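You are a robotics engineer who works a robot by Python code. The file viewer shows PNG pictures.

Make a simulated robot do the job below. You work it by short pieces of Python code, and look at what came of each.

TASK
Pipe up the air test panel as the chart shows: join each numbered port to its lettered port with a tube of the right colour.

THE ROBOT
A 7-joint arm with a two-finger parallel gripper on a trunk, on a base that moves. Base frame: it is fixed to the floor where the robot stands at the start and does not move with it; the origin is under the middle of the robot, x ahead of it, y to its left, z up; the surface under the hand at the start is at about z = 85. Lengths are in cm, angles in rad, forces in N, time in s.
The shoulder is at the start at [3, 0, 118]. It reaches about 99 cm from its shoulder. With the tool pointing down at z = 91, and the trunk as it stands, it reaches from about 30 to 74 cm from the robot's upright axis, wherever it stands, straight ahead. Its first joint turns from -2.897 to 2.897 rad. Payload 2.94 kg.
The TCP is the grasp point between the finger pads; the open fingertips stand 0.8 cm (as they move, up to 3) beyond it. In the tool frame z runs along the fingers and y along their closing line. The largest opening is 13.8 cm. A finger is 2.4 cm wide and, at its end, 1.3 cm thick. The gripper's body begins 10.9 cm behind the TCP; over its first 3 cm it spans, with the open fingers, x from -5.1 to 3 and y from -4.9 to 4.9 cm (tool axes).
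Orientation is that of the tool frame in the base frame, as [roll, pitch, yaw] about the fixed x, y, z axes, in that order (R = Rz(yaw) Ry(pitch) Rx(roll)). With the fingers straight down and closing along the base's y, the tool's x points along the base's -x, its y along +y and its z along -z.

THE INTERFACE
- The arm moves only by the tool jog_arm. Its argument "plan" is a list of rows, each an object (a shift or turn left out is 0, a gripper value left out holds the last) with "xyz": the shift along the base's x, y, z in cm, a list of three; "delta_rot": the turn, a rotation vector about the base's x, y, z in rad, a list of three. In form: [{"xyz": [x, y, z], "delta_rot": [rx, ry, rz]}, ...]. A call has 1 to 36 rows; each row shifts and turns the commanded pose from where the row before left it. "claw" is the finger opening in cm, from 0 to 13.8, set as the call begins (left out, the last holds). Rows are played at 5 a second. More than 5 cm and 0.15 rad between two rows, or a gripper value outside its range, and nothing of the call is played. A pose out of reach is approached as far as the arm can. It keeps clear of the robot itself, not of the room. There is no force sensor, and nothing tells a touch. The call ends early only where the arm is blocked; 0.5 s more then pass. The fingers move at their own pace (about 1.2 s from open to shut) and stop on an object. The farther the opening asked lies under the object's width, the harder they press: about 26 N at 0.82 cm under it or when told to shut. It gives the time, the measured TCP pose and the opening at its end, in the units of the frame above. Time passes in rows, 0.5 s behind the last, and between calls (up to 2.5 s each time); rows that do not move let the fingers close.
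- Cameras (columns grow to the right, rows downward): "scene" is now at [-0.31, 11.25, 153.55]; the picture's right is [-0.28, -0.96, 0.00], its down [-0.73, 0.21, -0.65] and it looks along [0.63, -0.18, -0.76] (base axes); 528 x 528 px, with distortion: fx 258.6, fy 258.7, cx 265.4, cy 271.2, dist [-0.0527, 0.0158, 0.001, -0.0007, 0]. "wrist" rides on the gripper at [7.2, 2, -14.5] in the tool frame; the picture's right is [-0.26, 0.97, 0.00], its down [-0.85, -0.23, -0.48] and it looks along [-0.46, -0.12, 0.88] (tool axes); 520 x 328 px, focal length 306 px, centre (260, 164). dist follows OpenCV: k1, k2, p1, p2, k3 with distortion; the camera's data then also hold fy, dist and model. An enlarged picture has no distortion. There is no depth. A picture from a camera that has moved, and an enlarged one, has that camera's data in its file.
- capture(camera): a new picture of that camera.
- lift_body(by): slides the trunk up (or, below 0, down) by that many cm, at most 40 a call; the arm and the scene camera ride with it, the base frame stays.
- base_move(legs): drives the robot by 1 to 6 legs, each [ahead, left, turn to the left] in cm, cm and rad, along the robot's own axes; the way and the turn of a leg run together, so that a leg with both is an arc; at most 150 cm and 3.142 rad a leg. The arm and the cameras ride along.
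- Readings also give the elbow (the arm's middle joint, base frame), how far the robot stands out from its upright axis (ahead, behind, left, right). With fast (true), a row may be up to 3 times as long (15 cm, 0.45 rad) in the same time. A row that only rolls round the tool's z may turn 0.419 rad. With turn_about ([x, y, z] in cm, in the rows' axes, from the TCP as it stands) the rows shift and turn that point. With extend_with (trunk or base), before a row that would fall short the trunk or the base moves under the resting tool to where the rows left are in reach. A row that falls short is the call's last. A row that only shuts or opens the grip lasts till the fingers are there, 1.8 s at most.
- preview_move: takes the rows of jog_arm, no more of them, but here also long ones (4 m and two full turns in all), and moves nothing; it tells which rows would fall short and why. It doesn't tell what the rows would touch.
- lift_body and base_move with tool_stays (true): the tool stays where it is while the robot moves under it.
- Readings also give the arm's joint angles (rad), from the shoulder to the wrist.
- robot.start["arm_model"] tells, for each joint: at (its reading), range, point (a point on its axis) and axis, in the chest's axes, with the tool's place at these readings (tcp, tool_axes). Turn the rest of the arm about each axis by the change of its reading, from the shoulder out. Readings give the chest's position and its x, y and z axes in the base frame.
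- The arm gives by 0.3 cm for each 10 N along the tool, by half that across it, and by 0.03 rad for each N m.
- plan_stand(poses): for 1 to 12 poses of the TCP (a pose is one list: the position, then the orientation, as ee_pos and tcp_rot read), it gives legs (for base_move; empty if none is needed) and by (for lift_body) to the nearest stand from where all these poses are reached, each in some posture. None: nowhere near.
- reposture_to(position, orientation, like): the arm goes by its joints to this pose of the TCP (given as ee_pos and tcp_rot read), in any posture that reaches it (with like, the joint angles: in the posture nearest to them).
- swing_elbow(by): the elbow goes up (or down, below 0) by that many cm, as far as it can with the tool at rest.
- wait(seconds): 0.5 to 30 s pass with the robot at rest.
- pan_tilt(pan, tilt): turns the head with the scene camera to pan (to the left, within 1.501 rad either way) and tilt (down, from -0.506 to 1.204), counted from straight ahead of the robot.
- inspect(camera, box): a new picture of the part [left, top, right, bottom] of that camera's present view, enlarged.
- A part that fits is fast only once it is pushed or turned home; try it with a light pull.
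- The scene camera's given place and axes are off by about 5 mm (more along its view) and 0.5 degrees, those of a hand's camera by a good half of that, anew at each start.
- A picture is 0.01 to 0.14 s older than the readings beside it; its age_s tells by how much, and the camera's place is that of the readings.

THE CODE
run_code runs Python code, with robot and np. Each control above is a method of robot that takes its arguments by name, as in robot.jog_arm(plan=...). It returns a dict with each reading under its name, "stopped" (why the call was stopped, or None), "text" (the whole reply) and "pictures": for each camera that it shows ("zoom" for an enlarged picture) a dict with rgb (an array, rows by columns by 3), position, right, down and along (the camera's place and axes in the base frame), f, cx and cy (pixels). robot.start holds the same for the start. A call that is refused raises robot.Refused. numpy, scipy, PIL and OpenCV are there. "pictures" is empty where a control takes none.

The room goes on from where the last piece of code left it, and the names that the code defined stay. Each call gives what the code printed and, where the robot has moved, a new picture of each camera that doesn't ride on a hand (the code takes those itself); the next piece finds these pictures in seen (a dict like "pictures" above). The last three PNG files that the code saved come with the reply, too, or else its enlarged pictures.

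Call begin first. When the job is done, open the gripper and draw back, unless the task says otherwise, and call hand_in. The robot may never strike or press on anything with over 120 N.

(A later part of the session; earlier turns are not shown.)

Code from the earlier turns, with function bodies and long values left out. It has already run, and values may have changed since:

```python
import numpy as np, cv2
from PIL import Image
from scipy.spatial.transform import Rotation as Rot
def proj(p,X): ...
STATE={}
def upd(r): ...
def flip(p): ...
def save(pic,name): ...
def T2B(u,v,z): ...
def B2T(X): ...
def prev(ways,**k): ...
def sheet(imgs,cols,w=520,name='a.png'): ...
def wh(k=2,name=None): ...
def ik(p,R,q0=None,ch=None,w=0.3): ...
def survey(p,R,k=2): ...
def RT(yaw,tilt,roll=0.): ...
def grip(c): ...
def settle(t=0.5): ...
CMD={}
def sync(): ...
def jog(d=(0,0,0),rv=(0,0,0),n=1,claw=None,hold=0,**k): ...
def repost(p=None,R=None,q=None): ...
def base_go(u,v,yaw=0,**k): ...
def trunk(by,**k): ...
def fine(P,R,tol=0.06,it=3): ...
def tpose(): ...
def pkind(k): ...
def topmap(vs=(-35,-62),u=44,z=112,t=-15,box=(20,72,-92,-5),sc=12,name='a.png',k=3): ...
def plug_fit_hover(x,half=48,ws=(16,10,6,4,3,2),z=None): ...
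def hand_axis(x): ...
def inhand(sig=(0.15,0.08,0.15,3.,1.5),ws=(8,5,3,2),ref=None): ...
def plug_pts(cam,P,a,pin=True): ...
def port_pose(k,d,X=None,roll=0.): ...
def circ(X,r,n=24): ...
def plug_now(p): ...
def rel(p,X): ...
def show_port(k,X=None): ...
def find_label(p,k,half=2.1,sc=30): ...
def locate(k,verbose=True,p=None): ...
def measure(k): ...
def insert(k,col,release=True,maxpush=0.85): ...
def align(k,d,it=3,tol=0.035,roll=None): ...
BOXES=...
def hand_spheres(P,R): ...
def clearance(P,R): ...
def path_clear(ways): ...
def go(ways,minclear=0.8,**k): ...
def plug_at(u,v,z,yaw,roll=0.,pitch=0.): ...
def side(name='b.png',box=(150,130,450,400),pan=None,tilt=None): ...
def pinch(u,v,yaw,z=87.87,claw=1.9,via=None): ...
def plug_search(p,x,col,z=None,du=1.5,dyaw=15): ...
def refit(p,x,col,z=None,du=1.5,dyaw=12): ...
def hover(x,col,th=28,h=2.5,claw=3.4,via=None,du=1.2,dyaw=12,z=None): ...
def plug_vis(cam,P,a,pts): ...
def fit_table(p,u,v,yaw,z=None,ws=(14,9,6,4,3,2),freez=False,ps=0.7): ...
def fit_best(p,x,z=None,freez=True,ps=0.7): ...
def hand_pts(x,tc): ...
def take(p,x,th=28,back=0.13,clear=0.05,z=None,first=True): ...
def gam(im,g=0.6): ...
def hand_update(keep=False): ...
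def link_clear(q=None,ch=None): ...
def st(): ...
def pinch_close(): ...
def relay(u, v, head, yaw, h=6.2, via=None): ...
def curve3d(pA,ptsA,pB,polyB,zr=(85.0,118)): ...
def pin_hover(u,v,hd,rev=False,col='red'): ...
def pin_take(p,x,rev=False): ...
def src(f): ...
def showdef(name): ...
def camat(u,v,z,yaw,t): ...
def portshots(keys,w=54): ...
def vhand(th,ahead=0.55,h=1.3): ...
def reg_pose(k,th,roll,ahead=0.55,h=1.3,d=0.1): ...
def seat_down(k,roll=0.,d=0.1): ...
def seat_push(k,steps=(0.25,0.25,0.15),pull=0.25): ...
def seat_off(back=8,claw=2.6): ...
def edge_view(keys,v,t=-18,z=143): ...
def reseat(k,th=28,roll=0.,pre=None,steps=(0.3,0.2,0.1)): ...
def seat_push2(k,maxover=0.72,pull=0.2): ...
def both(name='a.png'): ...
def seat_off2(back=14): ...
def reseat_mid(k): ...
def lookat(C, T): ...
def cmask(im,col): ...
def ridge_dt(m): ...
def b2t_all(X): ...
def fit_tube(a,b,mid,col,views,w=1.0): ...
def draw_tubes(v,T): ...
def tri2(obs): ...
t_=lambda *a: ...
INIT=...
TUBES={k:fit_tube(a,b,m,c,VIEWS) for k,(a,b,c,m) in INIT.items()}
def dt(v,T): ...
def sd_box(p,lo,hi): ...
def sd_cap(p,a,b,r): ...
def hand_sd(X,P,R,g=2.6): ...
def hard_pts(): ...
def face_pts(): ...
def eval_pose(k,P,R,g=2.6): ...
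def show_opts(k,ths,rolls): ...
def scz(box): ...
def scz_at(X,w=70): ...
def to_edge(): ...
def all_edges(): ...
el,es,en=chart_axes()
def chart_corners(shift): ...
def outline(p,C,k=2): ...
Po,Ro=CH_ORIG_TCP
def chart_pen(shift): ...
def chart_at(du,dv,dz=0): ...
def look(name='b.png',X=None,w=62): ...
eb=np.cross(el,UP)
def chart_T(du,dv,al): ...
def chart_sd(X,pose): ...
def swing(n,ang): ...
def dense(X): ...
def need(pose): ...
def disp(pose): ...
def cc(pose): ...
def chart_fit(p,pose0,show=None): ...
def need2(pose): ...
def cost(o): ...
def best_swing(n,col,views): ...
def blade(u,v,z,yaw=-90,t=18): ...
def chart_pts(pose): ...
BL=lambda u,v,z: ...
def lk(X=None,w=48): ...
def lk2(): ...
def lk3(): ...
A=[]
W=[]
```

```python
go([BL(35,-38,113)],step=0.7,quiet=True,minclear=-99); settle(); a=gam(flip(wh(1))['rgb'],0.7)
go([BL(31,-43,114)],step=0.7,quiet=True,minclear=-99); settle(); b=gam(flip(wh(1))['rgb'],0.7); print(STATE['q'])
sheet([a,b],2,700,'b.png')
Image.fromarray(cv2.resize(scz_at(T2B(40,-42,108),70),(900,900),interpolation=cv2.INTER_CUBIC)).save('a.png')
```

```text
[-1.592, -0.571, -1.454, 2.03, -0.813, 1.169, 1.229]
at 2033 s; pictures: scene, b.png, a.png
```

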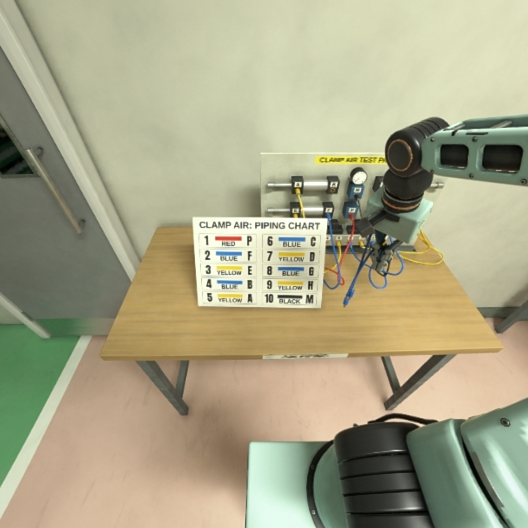

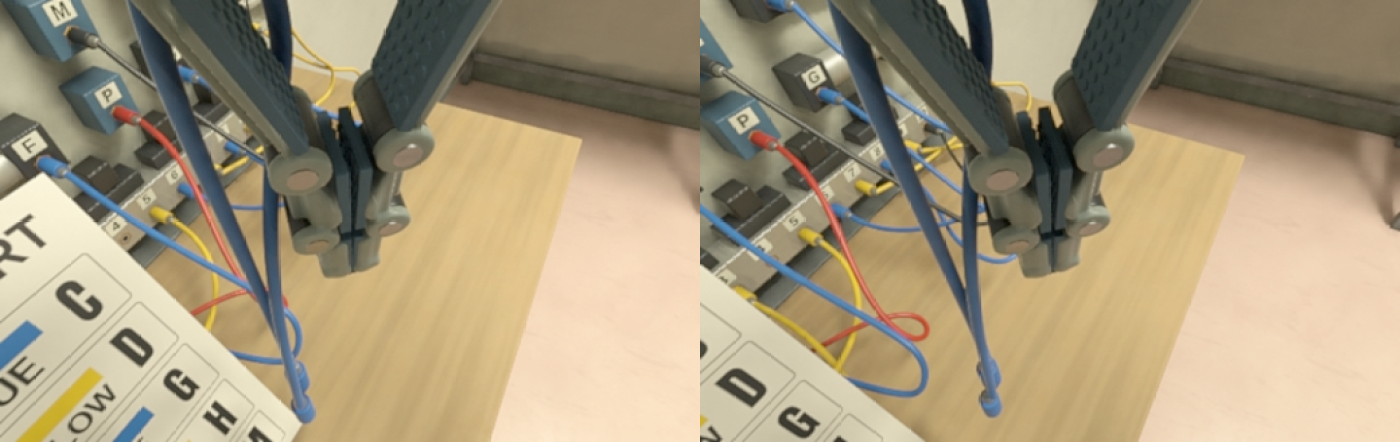

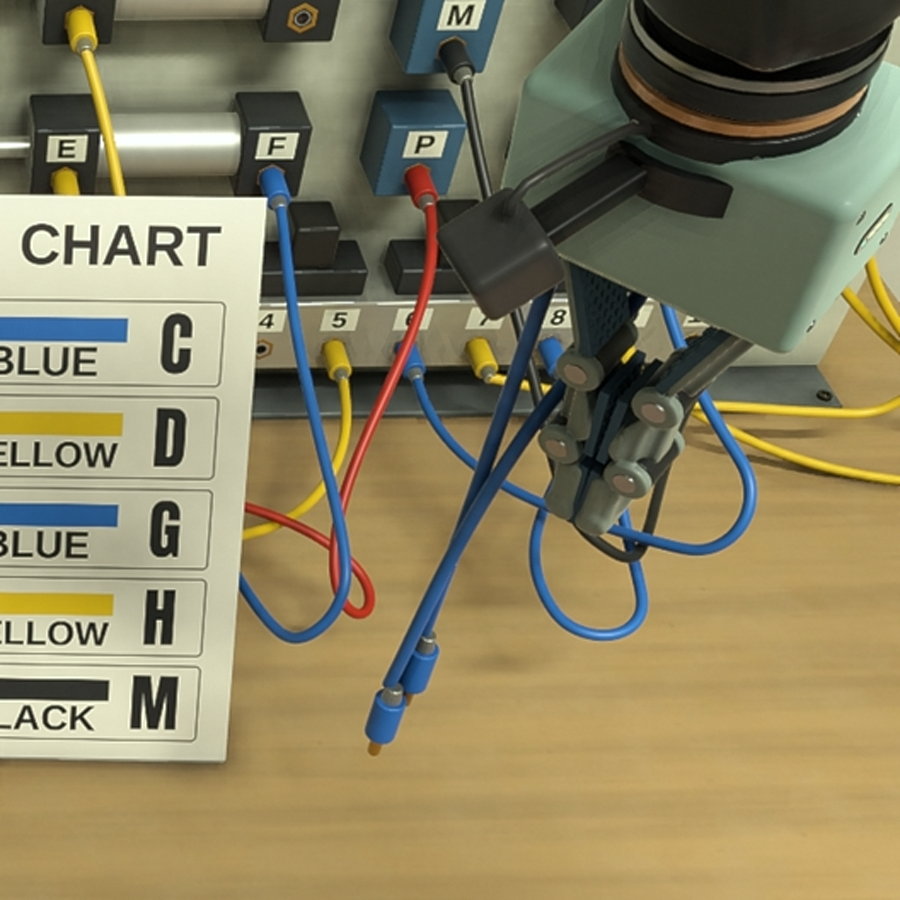

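```python
go([blade(33,-60,116,-45,5)],step=1.0,quiet=True,minclear=-99); print(STATE['q'])
base_go(-13,-48,tool_stays=True); print(STATE['q'])
ws=[blade(35,-62,116,y,0) for y in (0,45,90,135)]
print(prev(ws))
go(ws,step=1.0,astep=0.08,quiet=True,minclear=-99); settle(); print(STATE['q'])
Image.fromarray(cv2.resize(scz_at(T2B(33,-60,122),70),(1000,1000),interpolation=cv2.INTER_CUBIC)).save('a.png')
```

```text
[-1.66, -0.81, -1.674, 1.56, -0.873, 1.438, 0.794]
base [-12.79 -47.64  -0.19] None tcp [ 32.768 -59.299 118.85 ]
[-1.766, -0.628, -1.564, 1.834, -0.731, 1.325, 1.155]
every row is in reach
[-1.902, -1.079, -1.344, 1.66, -1.054, 1.723, -1.84]
at 2053 s; pictures: scene, a.png
```

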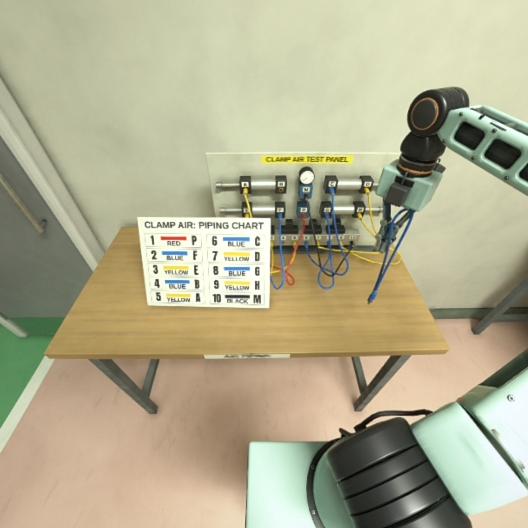

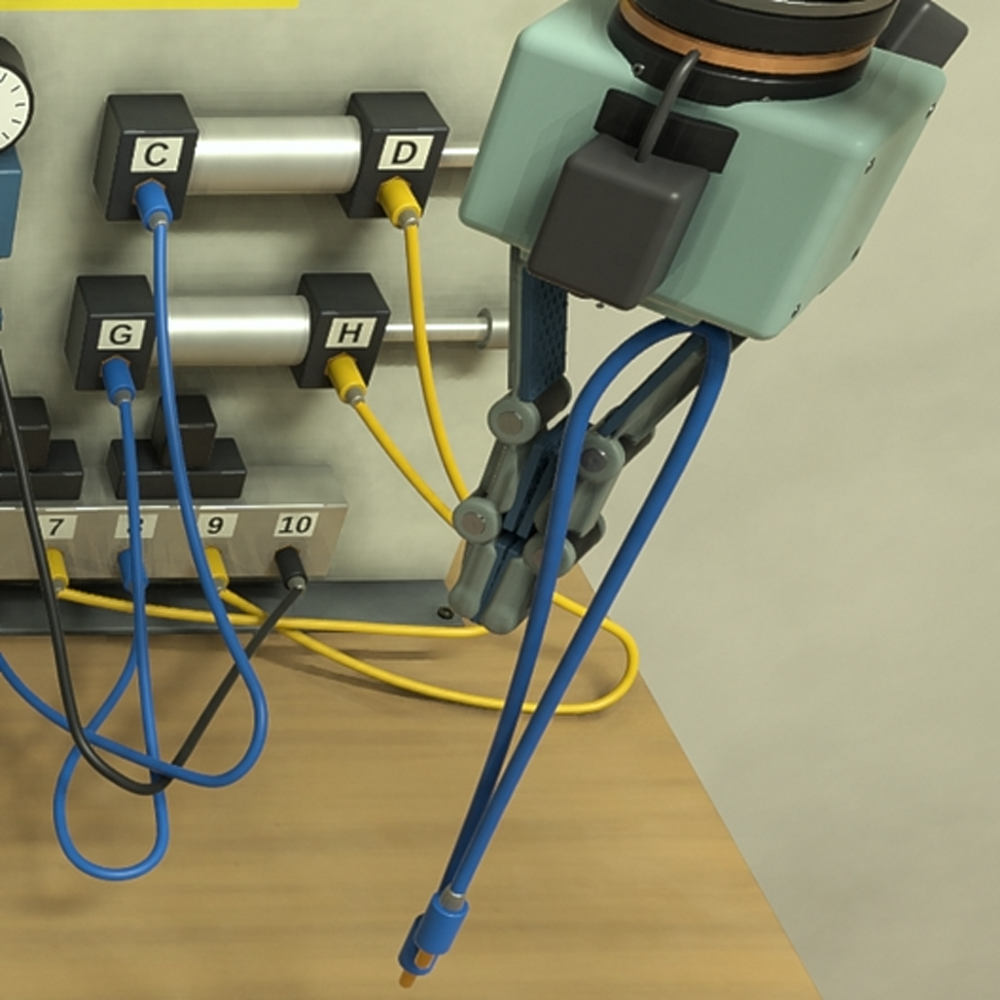

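```python
go([blade(34,-64,114,y,0) for y in (90,45,0)]+[blade(33,-72,110,-45,0),blade(32,-77,106,-90,0)],step=1.0,astep=0.08,quiet=True,minclear=-99); upd(robot.wait(seconds=2)); print(STATE['q'],link_clear())
def lk4(X=None,w=75): return cv2.resize(scz_at(T2B(34,-66,95) if X is None else X,w),(700,700),interpolation=cv2.INTER_CUBIC)
A=[lk4()]
go([blade(32,-75,102,-90,0),blade(32,-68,99,-90,0),blade(32,-58,94,-90,0),blade(32,-49,88,-90,0)],step=0.8,quiet=True,minclear=-99); settle(); A.append(lk4()); print(STATE['q'],link_clear())
sheet(A,2,700,'a.png'); save(dict(rgb=gam(flip(wh(1))['rgb'],0.7)),'b.png')
```

```text
[-1.854, -0.672, -2.168, 1.662, -0.6, 1.136, 1.415] (32.2, 'panel')
[-2.367, -0.887, -2.232, 2.089, -1.098, 0.756, 2.433] (12.8, 'chart')
at 2077 s; pictures: scene, a.png, b.png
```

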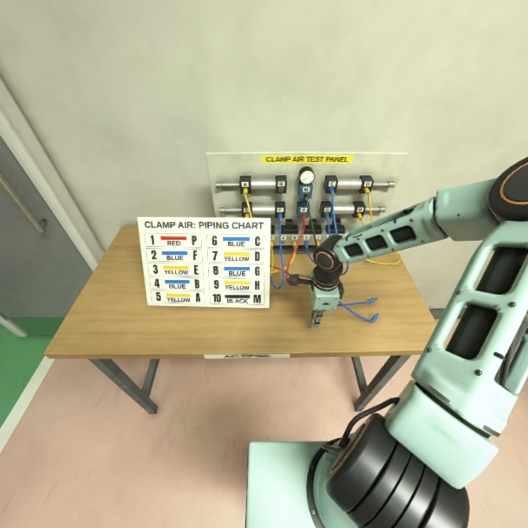

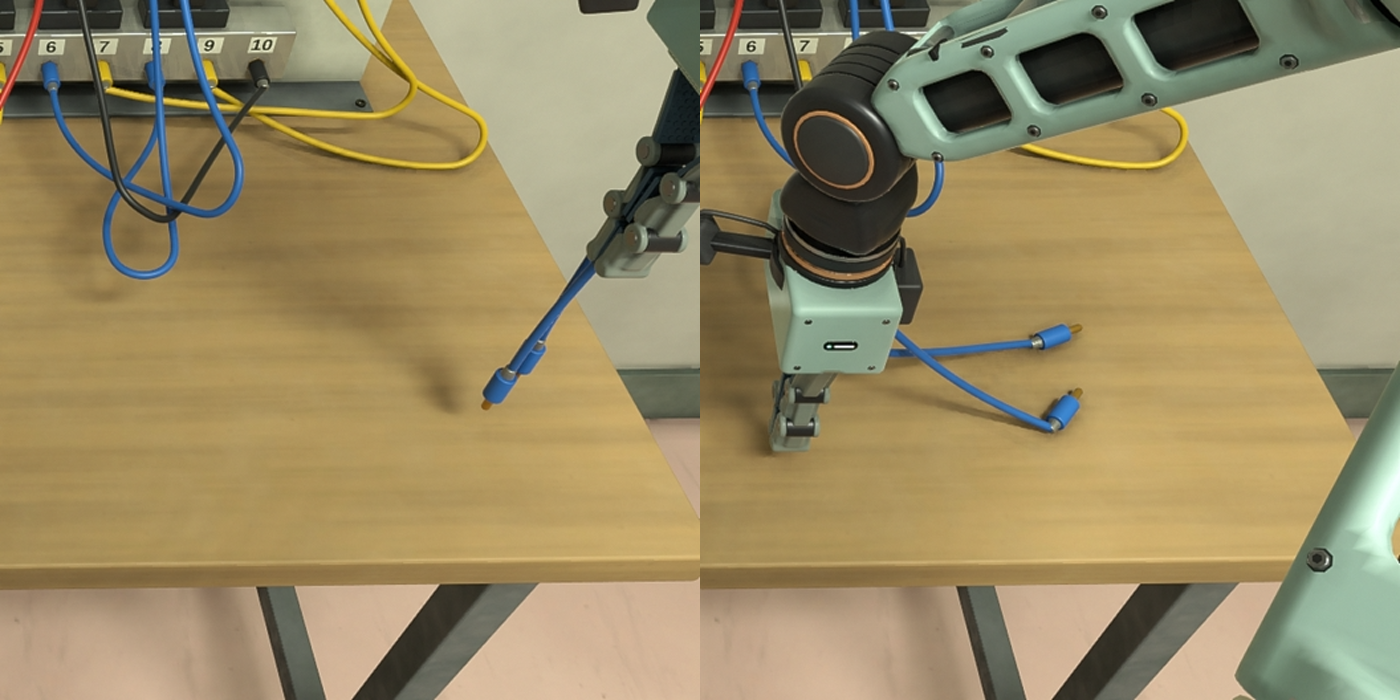

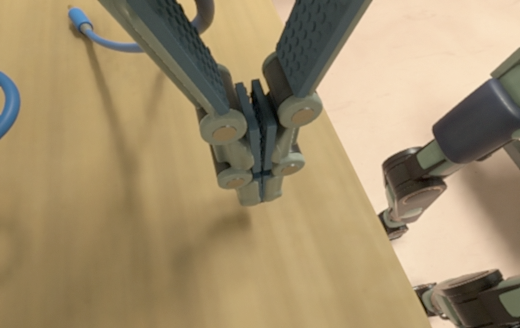

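```python
A=[];W=[]
for c in (2.0,4.5,7.5):
    grip(c); settle(0.8); print(c,STATE['grip']); A.append(cv2.resize(scz_at(T2B(34,-60,92),48),(520,520),interpolation=cv2.INTER_CUBIC)); W.append(gam(flip(wh(1))['rgb'],0.7))
    if abs(STATE['grip']-c)>0.6: break
sheet(A,3,520,'a.png'); sheet(W,3,520,'b.png')
```

```text
2.0 1.99
4.5 4.5
7.5 7.5
at 2082 s; pictures: scene, a.png, b.png
```

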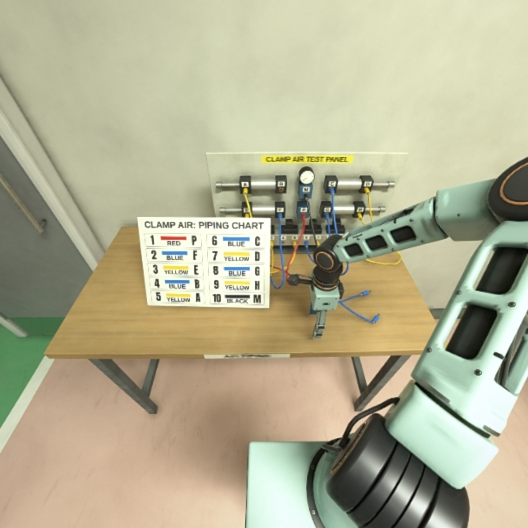

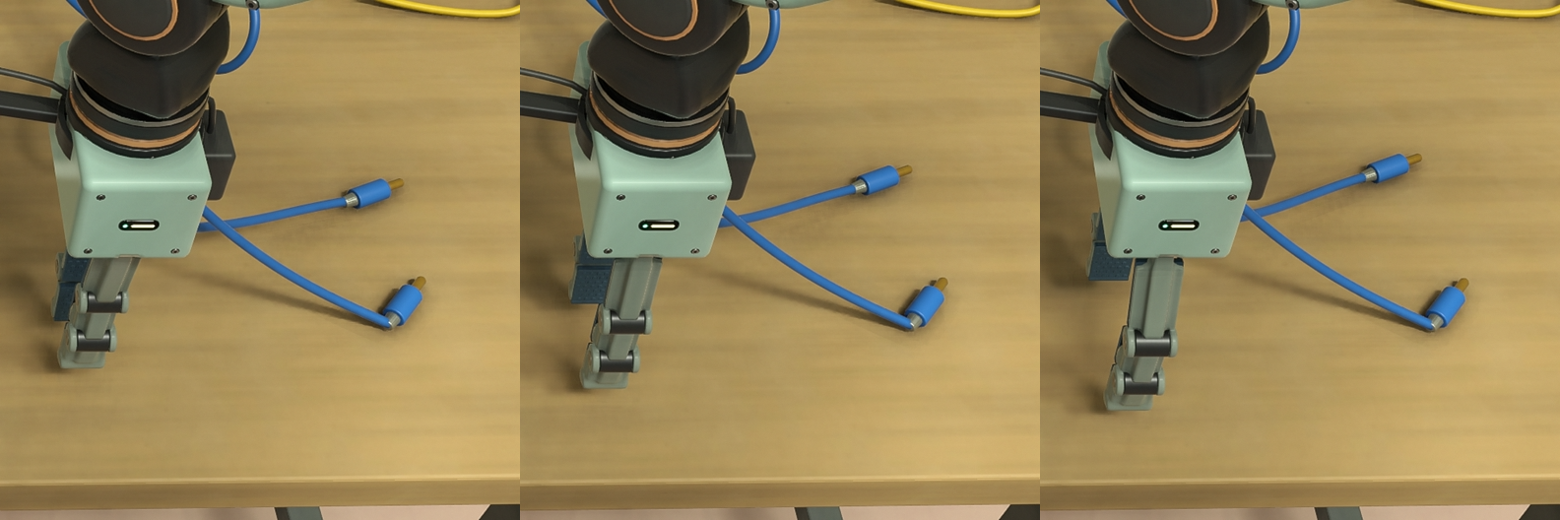

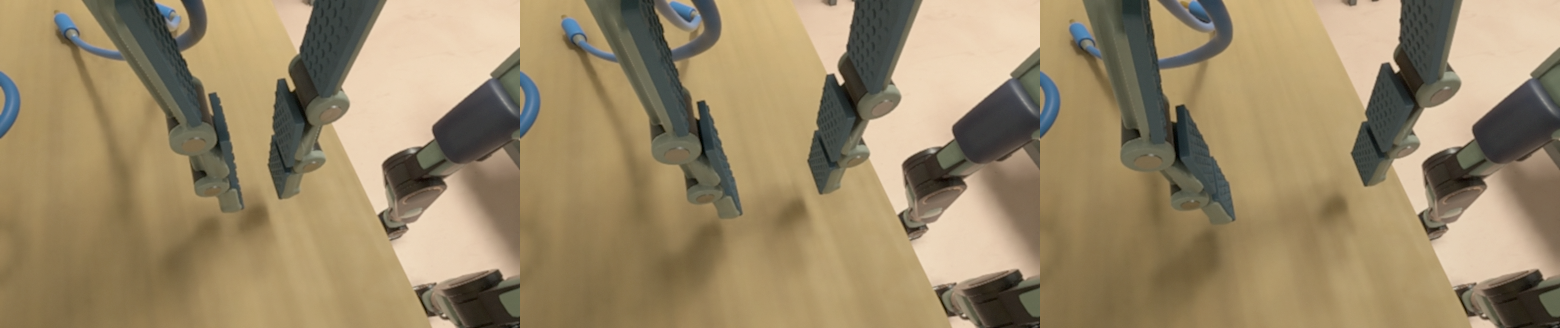

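```python
A=[];W=[]
for c in (10.5,13.8):
    grip(c); settle(0.8); print(c,STATE['grip']); A.append(cv2.resize(scz_at(T2B(34,-60,92),48),(620,620),interpolation=cv2.INTER_CUBIC)); W.append(gam(flip(wh(1))['rgb'],0.7))
    if abs(STATE['grip']-c)>0.6: break
sheet(A,2,620,'a.png'); sheet(W,2,700,'b.png')
```

```text
10.5 10.47
13.8 13.83
at 2085 s; pictures: scene, a.png, b.png
```

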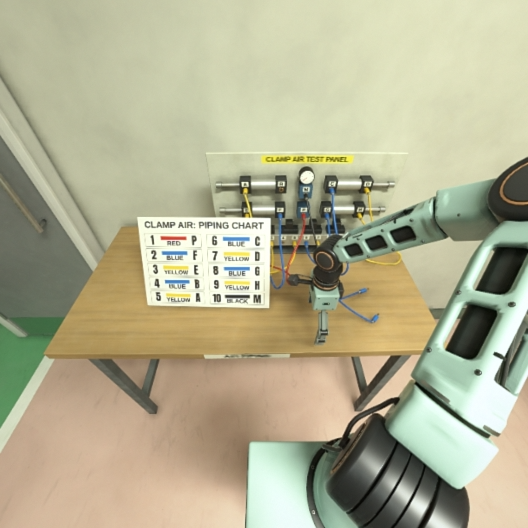

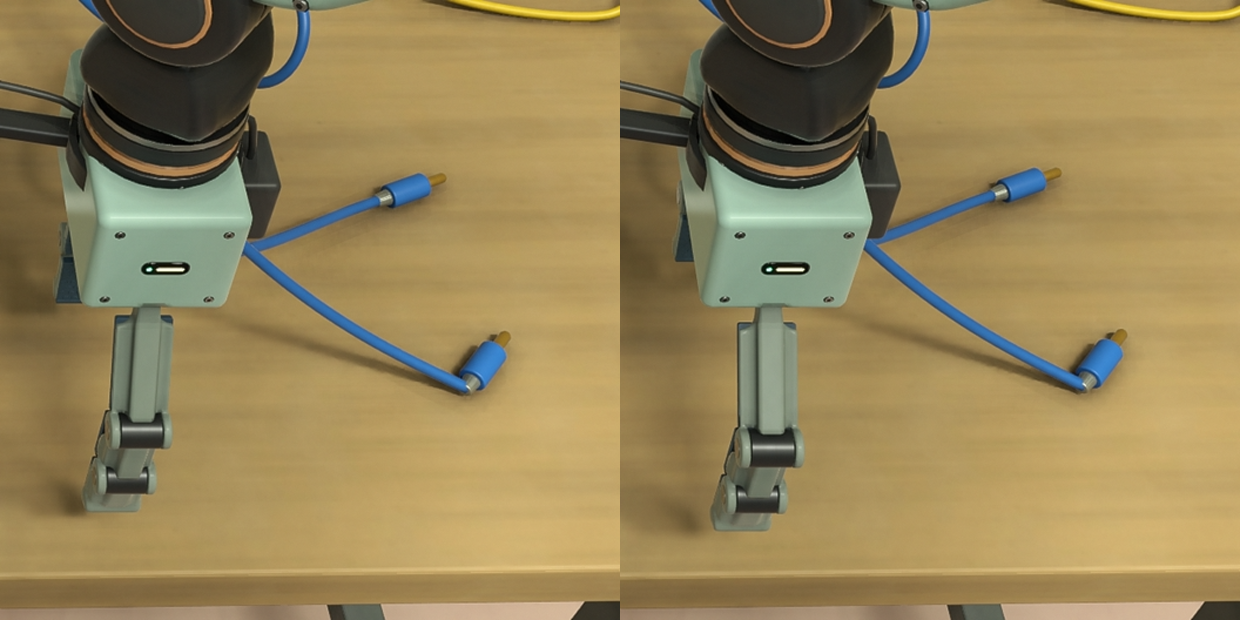

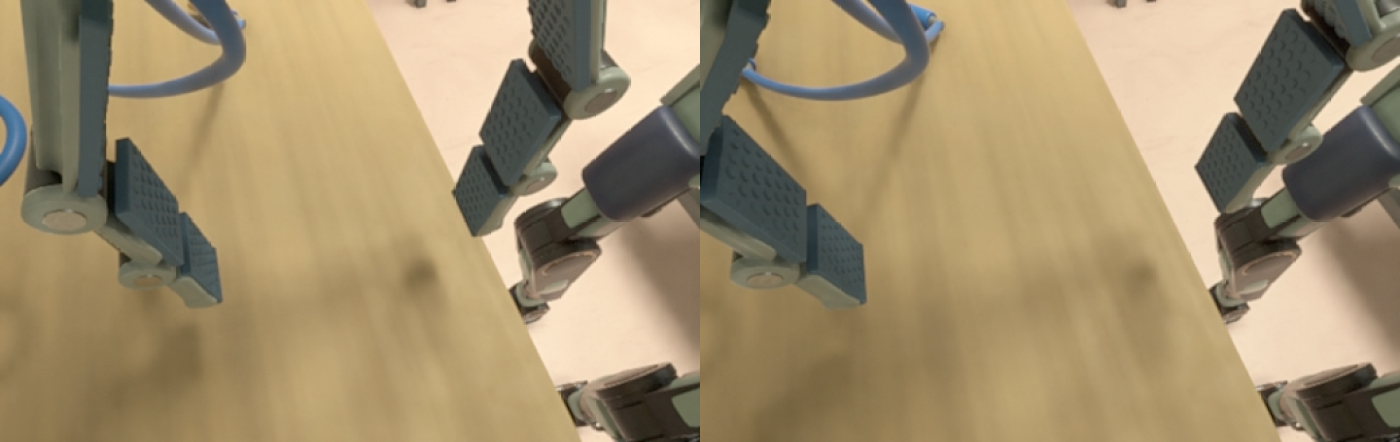

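```python
W=[]
for i in range(4):
    grip(0.3); settle(0.5); W.append(gam(flip(wh(1))['rgb'],0.7)); grip(13.8); settle(0.5); W.append(gam(flip(wh(1))['rgb'],0.7))
sheet(W,4,390,'b.png'); Image.fromarray(cv2.resize(scz_at(T2B(34,-60,92),48),(620,620),interpolation=cv2.INTER_CUBIC)).save('a.png')
```

```text
at 2102 s; pictures: scene, b.png, a.png
```

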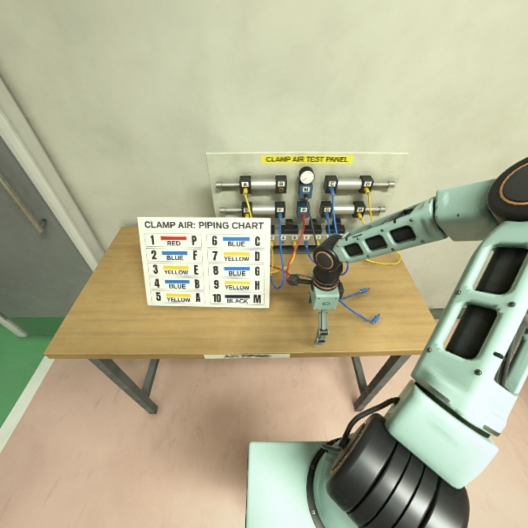

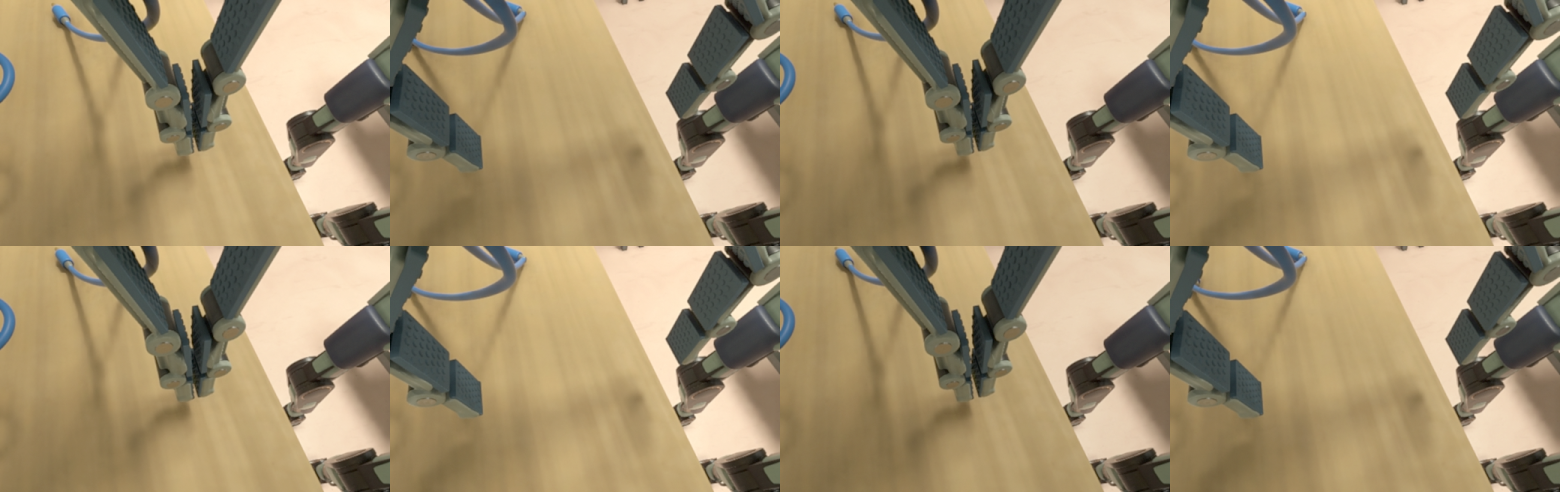

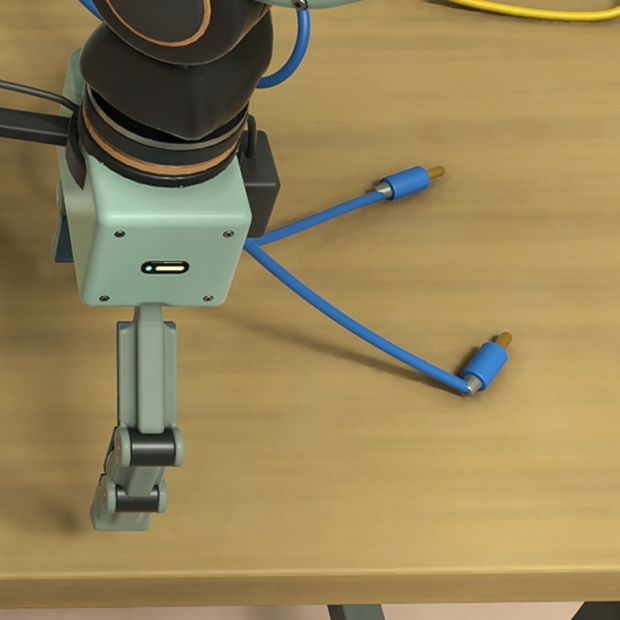

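```python
grip(6)
go([blade(32,-58,98,-90,0),blade(33,-66,108,-90,0),blade(33,-66,116,-90,0)],step=1.2,quiet=True,minclear=-99); print(STATE['q'])
ws=[blade(33,-64,116,y,0) for y in (-45,0,45,90)]
go(ws,step=1.0,astep=0.1,quiet=True,minclear=-99); print(STATE['q'])
for w in [(33,-50,124,100,60),(33,-48,126,100,80),(30,-50,126,120,60),(30,-48,128,110,80)]:
    print(w,prev([blade(*w)]))
```

```text
[-1.782, -0.609, -1.775, 1.681, -0.607, 1.365, 1.674]
[-1.812, -1.058, -1.337, 1.705, -1.026, 1.703, -1.1]
(33, -50, 124, 100, 60) every row is in reach
(33, -48, 126, 100, 80) every row is in reach
(30, -50, 126, 120, 60) every row is in reach
(30, -48, 128, 110, 80) every row is in reach
at 2116 s; pictures: scene
```

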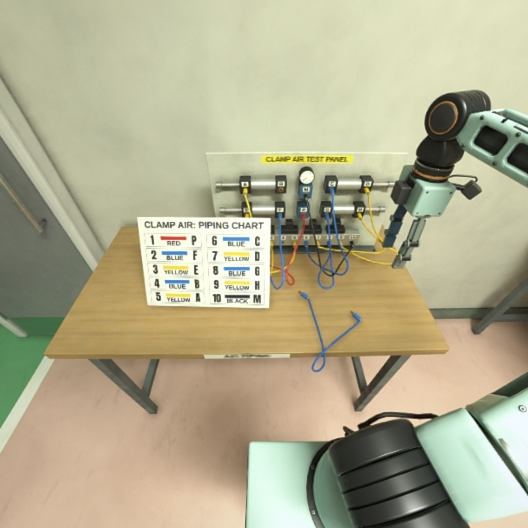

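```python
Image.fromarray(cv2.resize(scz_at(T2B(32,-54,86),55),(900,900),interpolation=cv2.INTER_CUBIC)).save('b.png')
go([(T2B(34,-62,128),RT(45,0)),(T2B(34,-60,128),RT(0,0))],quiet=True); print(STATE['q'])
q,e=ik(CMD['p'],CMD['R']); print(np.round(q,2),e)
repost(q=q); print(STATE['q'],link_clear())
ms=topmap(vs=(-54,),u=30,z=116,t=-15,box=(10,60,-80,-30),sc=16)
```

```text
[-1.871, -0.648, -1.548, 1.503, -0.653, 1.642, 0.272]
[ 0.27  0.19  0.    1.49  0.    1.45 -0.28] 2.5514653629374493e-08
t 2124.6 T [ 33.95 -59.96 127.9 ] grip 6.03 q [ 0.24  0.19 -0.04  1.5   0.01  1.44 -0.28] elbowT [ -0. -50. 156.] links (39.8, 'panel')
[0.237, 0.19, -0.04, 1.503, 0.009, 1.445, -0.279] (39.8, 'panel')
at 2126 s; pictures: scene, b.png, a.png
```

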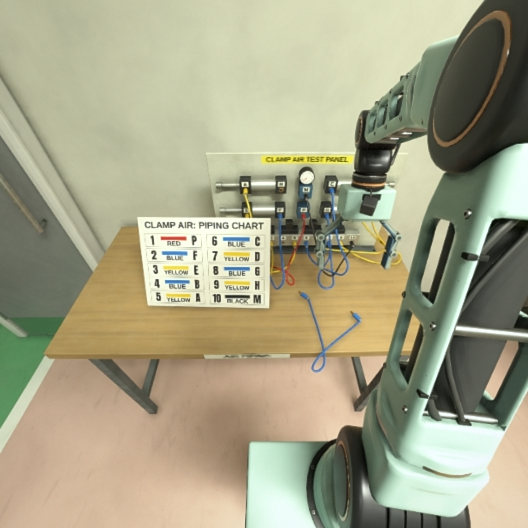

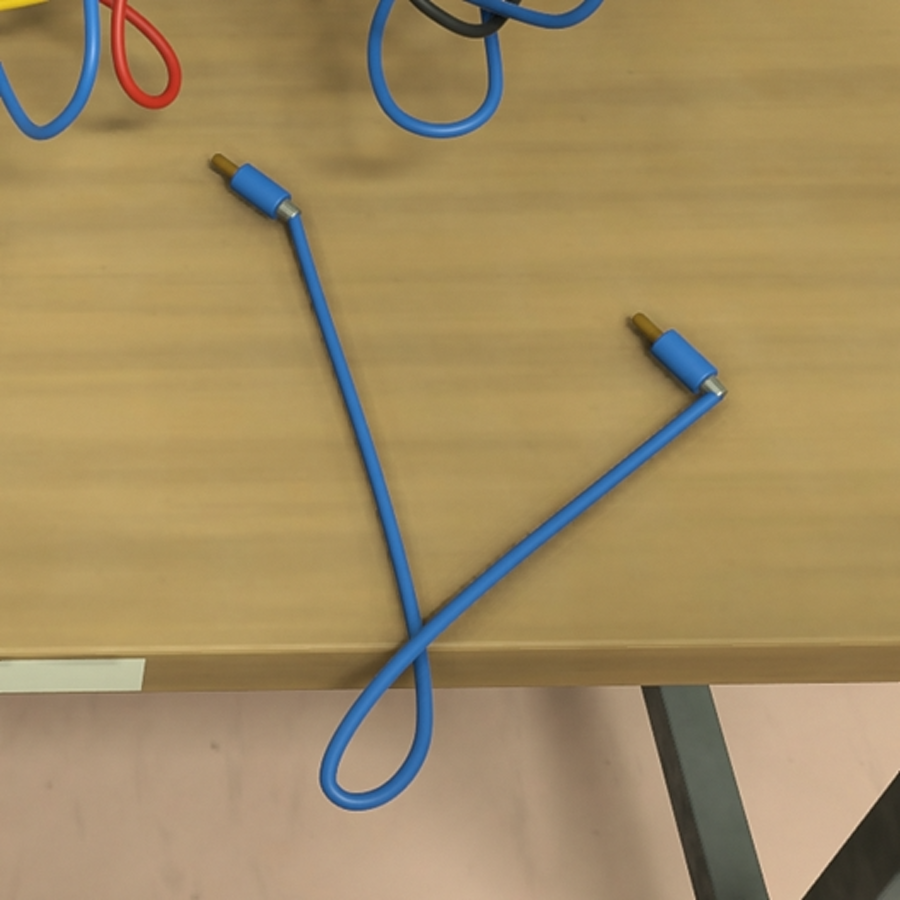

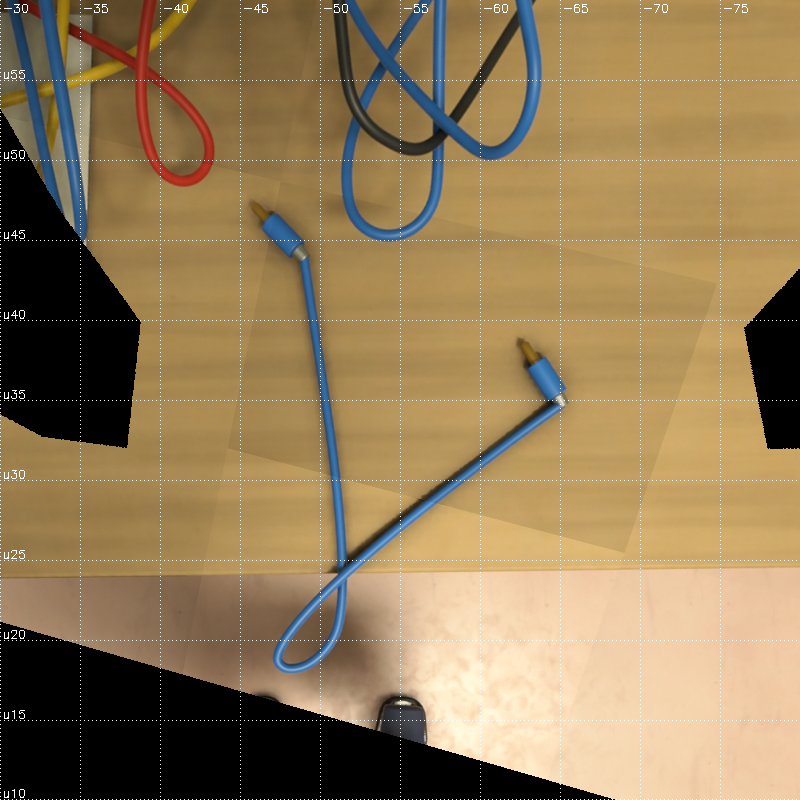

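```python
go([(T2B(32,-48,124),RT(10,25))],quiet=True)
base_go(-13,-20)
P,R=lookat((12,-24,128),(50,-14,97)); print(prev([(P,R)])); m=survey(P,R,2)
print(chart_fit(m,(-4.8,9.3,3))); pose,n,med=chart_fit(m,chart_fit(m,(-4.8,9.3,3))[0]); print(pose,n,med); CH_NOW=pose
save(dict(rgb=outline(flip(m),cc(pose),k=1)),'a.png'); print(STATE['q'])
```

```text
base [-12.44 -20.33  -0.59] None tcp [ 31.982 -21.32  124.02 ]
every row is in reach
(array([-4.799,  8.911,  3.979]), 91, 0.53)
[-4.8    8.911  3.973] 91 0.51
[-0.325, -0.407, -0.417, 2.417, 0.014, 0.642, -0.377]
at 2134 s; pictures: scene, a.png
```

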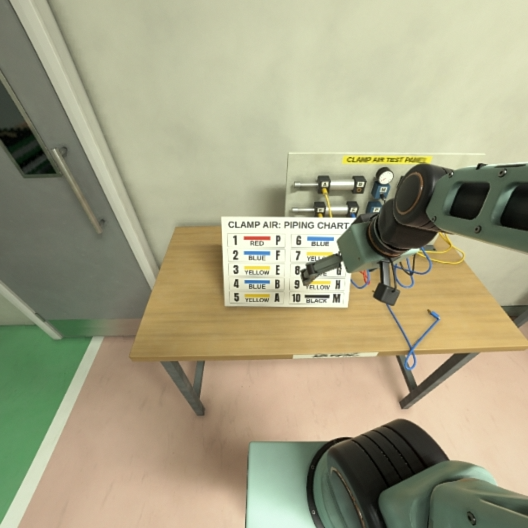

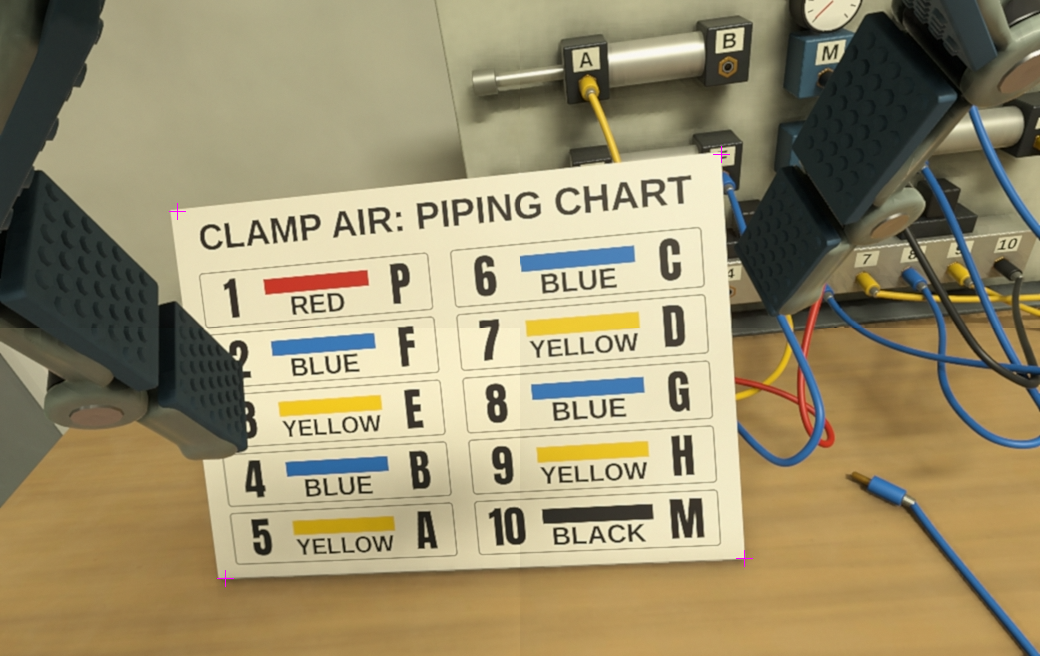

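```python
def chart_tcp(pose,dz=0.):
    Rz,t=chart_T(*pose); return Rz@Po+t+[0,0,dz],Rz@Ro
def set_chart_boxes(pose):
    C=np.array([B2T(c) for c in cc(pose)]); v=(C[:,1].min()-1,C[:,1].max()+1)
    BOXES['chart']=((C[:,0].max()-11,C[:,0].max()+1),v,(84,112)); BOXES['chartfoot']=((C[:,0].min()-1,C[:,0].max()-4),v,(84,100))
set_chart_boxes(CH_NOW)
def chart_pick(pose):
    P,R=chart_tcp(pose); e=chart_T(*pose)[0]@es
    go([(P+5*e+[0,0,8]-3*eb,R)],claw=3.5,quiet=True,minclear=-99); go([(P+5*e,R)],step=1.5,quiet=True,minclear=-99); settle()
    m=wh(2); im=m['rgb'].copy(); C=cc(pose)
    for s in np.linspace(0.2,1,25):
        u,v=proj(m,C[0]*(1-s)+C[1]*s)[0]
        if abs(u)<3e3 and abs(v)<3e3: cv2.circle(im,(int(u),int(v)),2,(255,0,255),-1)
    print(STATE['q'],link_clear()); return im
go([(T2B(36,-14,130),RT(0,5))],quiet=True)
base_go(-12,8); r=robot.lift_body(by=0.5); sync(); trunk(r['trunk travel left (down, up)'][1]-2); base_go(1.5,8)
r=upd(robot.swing_elbow(by=10)); sync(); print(STATE['q'])
im=chart_pick(CH_NOW); save(dict(rgb=im),'a.png')
```

```text
base [-11.88   7.32  -1.28] None tcp [ 36.438  13.166 130.02 ]
trunk left [-43.4, 2.0] None
base [1.24 7.63 0.15] None tcp [ 49.863  14.931 129.99 ]
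[-0.33, 0.148, -0.195, 1.51, 0.016, 1.401, 0.124]
[-0.25, 0.934, -0.499, 1.065, -0.443, 1.573, 1.325] (14.4, 'wall')
at 2150 s; pictures: scene, a.png
```

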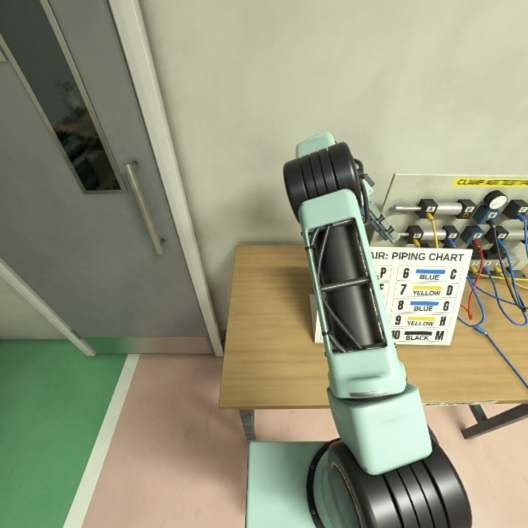

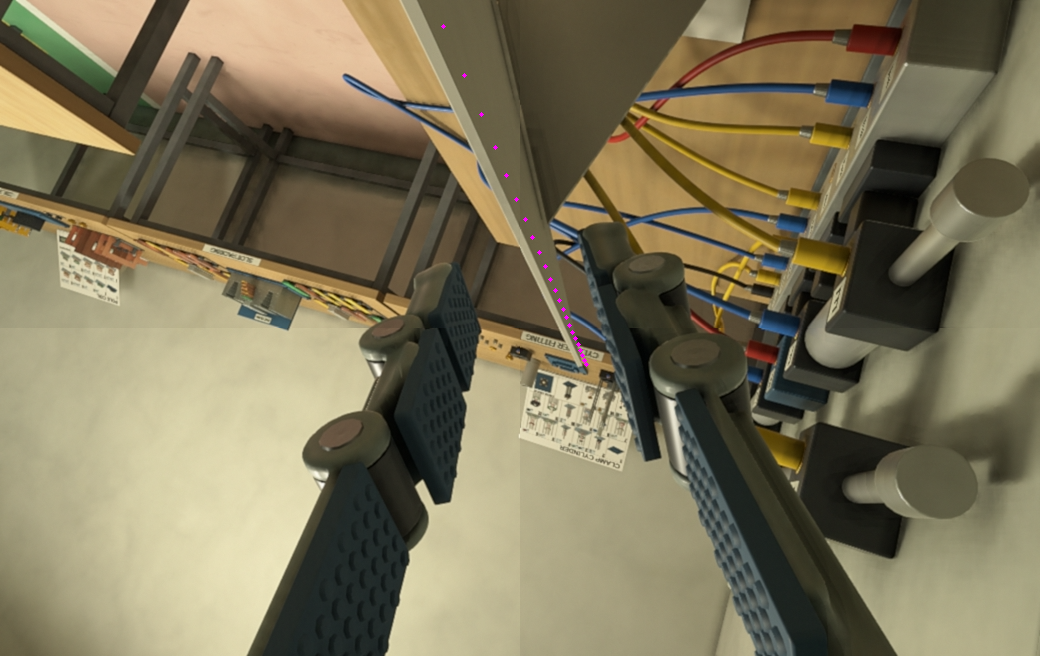

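```python
def chart_close(pose):
    P,R=chart_tcp(pose); grip(2.4); go([(P,R)],step=1.0,quiet=True,minclear=-99); fine(P+[0,0,-0.05],R); a=wh(1)['rgb']
    grip(0); settle(); g=tpose(); print('grip',STATE['grip'],B2T(g[0]-P),np.degrees(Rot.from_matrix(g[1]@R.T).as_rotvec()))
    if not 0.2<STATE['grip']<0.45: raise RuntimeError('bad grip')
    CG.update(z=g[0][2],off=CMD['p']-P,Roff=CMD['R']@R.T); return [a,wh(1)['rgb']]
CG={}
def chart_way(pose,dz):
    P,R=chart_tcp(pose,dz); return P+CG['off'],CG['Roff']@R
def chart_down():
    settle(); p,_=tpose(); jog((0,0,CG['z']-p[2]+0.3),n=4); settle(); p,_=tpose(); jog((0,0,CG['z']-p[2]-0.03),n=2); settle(); p,_=tpose(); print('down',round(p[2]-CG['z'],2),STATE['grip'])
def chart_leave(pose):
    e=chart_T(*pose)[0]@es; grip(2.4); settle(); go([(CMD['p']+4.5*e,None)],step=1.0,quiet=True,minclear=-99); go([(CMD['p']-5*eb+[0,0,5],None)],step=1.5,quiet=True,minclear=-99); set_chart_boxes(pose)
CH_NOW=CH_NOW+np.array([-0.45,0.15,0])
A=chart_close(CH_NOW)
go([chart_way(CH_NOW,1.3)],step=0.4,quiet=True,minclear=-99)
TMP=np.array([-6,27,0.]); go([chart_way((-6,16,2),1.3),chart_way(TMP,1.3)],step=1.0,quiet=True,minclear=-99); print(STATE['q'])
chart_down(); A.append(wh(1)['rgb']); chart_leave(TMP); CH_NOW=TMP; A.append(wh(1)['rgb'])
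sheet(A,2,700,'a.png'); print(BOXES)
```

```text
grip 0.3 [-0.046  0.025 -0.147] [-0.023 -0.047  0.002]
[-0.571, 0.89, -0.44, 1.223, -0.375, 1.653, 1.571]
down 0.05 0.3
{'chart': ((np.float64(44.76600713467206), np.float64(56.76600713467206)), (np.float64(-18.63982467719531), np.float64(25.98001265321901)), (84, 112)), 'panel': ((68.0, 90), (-82, -13.5), (84, 125.5)), 'wall': ((88, 120), (-200, 200), (0, 300)), 'table': ((23, 89), (-90.5, 34.5), (70, 84.85)), 'chartfoot': ((np.float64(37.82181296213894), np.float64(51.76600713467206)), (np.float64(-18.63982467719531), np.float64(25.98001265321901)), (84, 100))}
at 2169 s; pictures: scene, a.png
```

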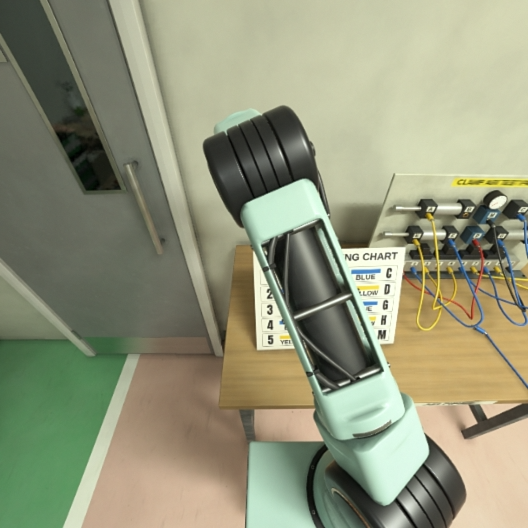

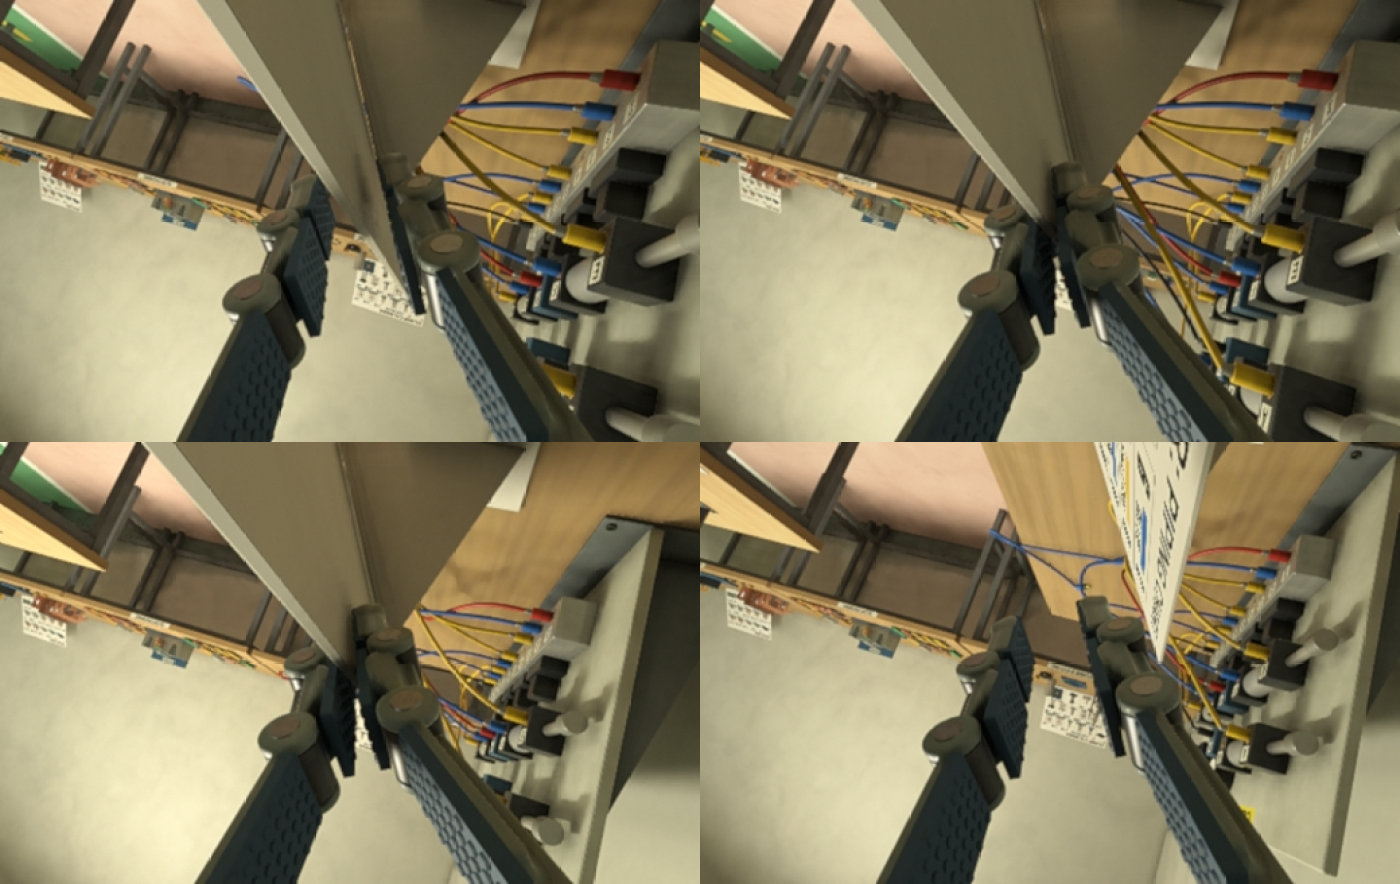

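```python
go([(T2B(46,6,128),RT(-60,0)),(T2B(44,2,130),RT(-10,5))],quiet=True,minclear=-99)
base_go(-8,8); base_go(-8,-36); trunk(-6); r=upd(robot.swing_elbow(by=10)); sync(); print(STATE['q'])
def survey_left():
    V=[]
    for C,T in [((38,-38,138),(56,-38,98)),((34,-14,132),(56,-40,98)),((22,-40,122),(56,-40,98)),((36,-64,128),(56,-42,98))]:
        P,R=lookat(C,T); V.append(survey(P,R,2))
    return V
V3=survey_left()
OLD=dict(TUBES); TUBES.pop('4B')
def refit_tubes(V,names):
    for k in names:
        a,b,c,_=INIT[k]; TUBES[k]=fit_tube(a,b,[TUBES[k][i] for i in (10,20,28,35,42,50,60)],c,V); X=TUBES[k]; i=np.argmax(np.linalg.norm(X-X[0],axis=1)+np.linalg.norm(X-X[-1],axis=1)); print(k,round(np.linalg.norm(np.diff(X,axis=0),axis=1).sum(),1),B2T(X[i]),B2T(OLD[k][i]))
refit_tubes(V3,['3E','5A','2F','1P','10M','8G','6C'])
sheet([dt(flip(v),TUBES) for v in V3],2,780,'a.png')
```

```text
base [-7.8   8.29  0.15] None tcp [ 34.708   2.508 130.15 ]
base [ -7.67 -35.76   0.61] None tcp [ 34.946 -41.301 130.17 ]
trunk left [-37.5, 7.9] None
[-0.3, -0.033, -0.431, 1.714, -0.023, 1.367, 0.052]
3E 48.9 [ 44.905 -30.484  88.782] [ 44.121 -24.689  89.278]
5A 52.7 [ 48.297 -29.741  93.504] [ 49.087 -29.021  92.63 ]
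2F 52.3 [ 41.073 -38.348  94.693] [ 41.345 -37.246  96.926]
1P 52.4 [ 47.271 -43.996  89.016] [ 47.182 -43.532  89.407]
10M 52.9 [ 45.099 -54.117  96.52 ] [ 45.188 -53.6    96.306]
8G 52.1 [ 42.28  -54.208  93.067] [ 42.267 -53.811  93.223]
6C 52.5 [ 43.928 -59.272  98.982] [ 43.972 -58.533  98.207]
at 2194 s; pictures: scene, a.png
```

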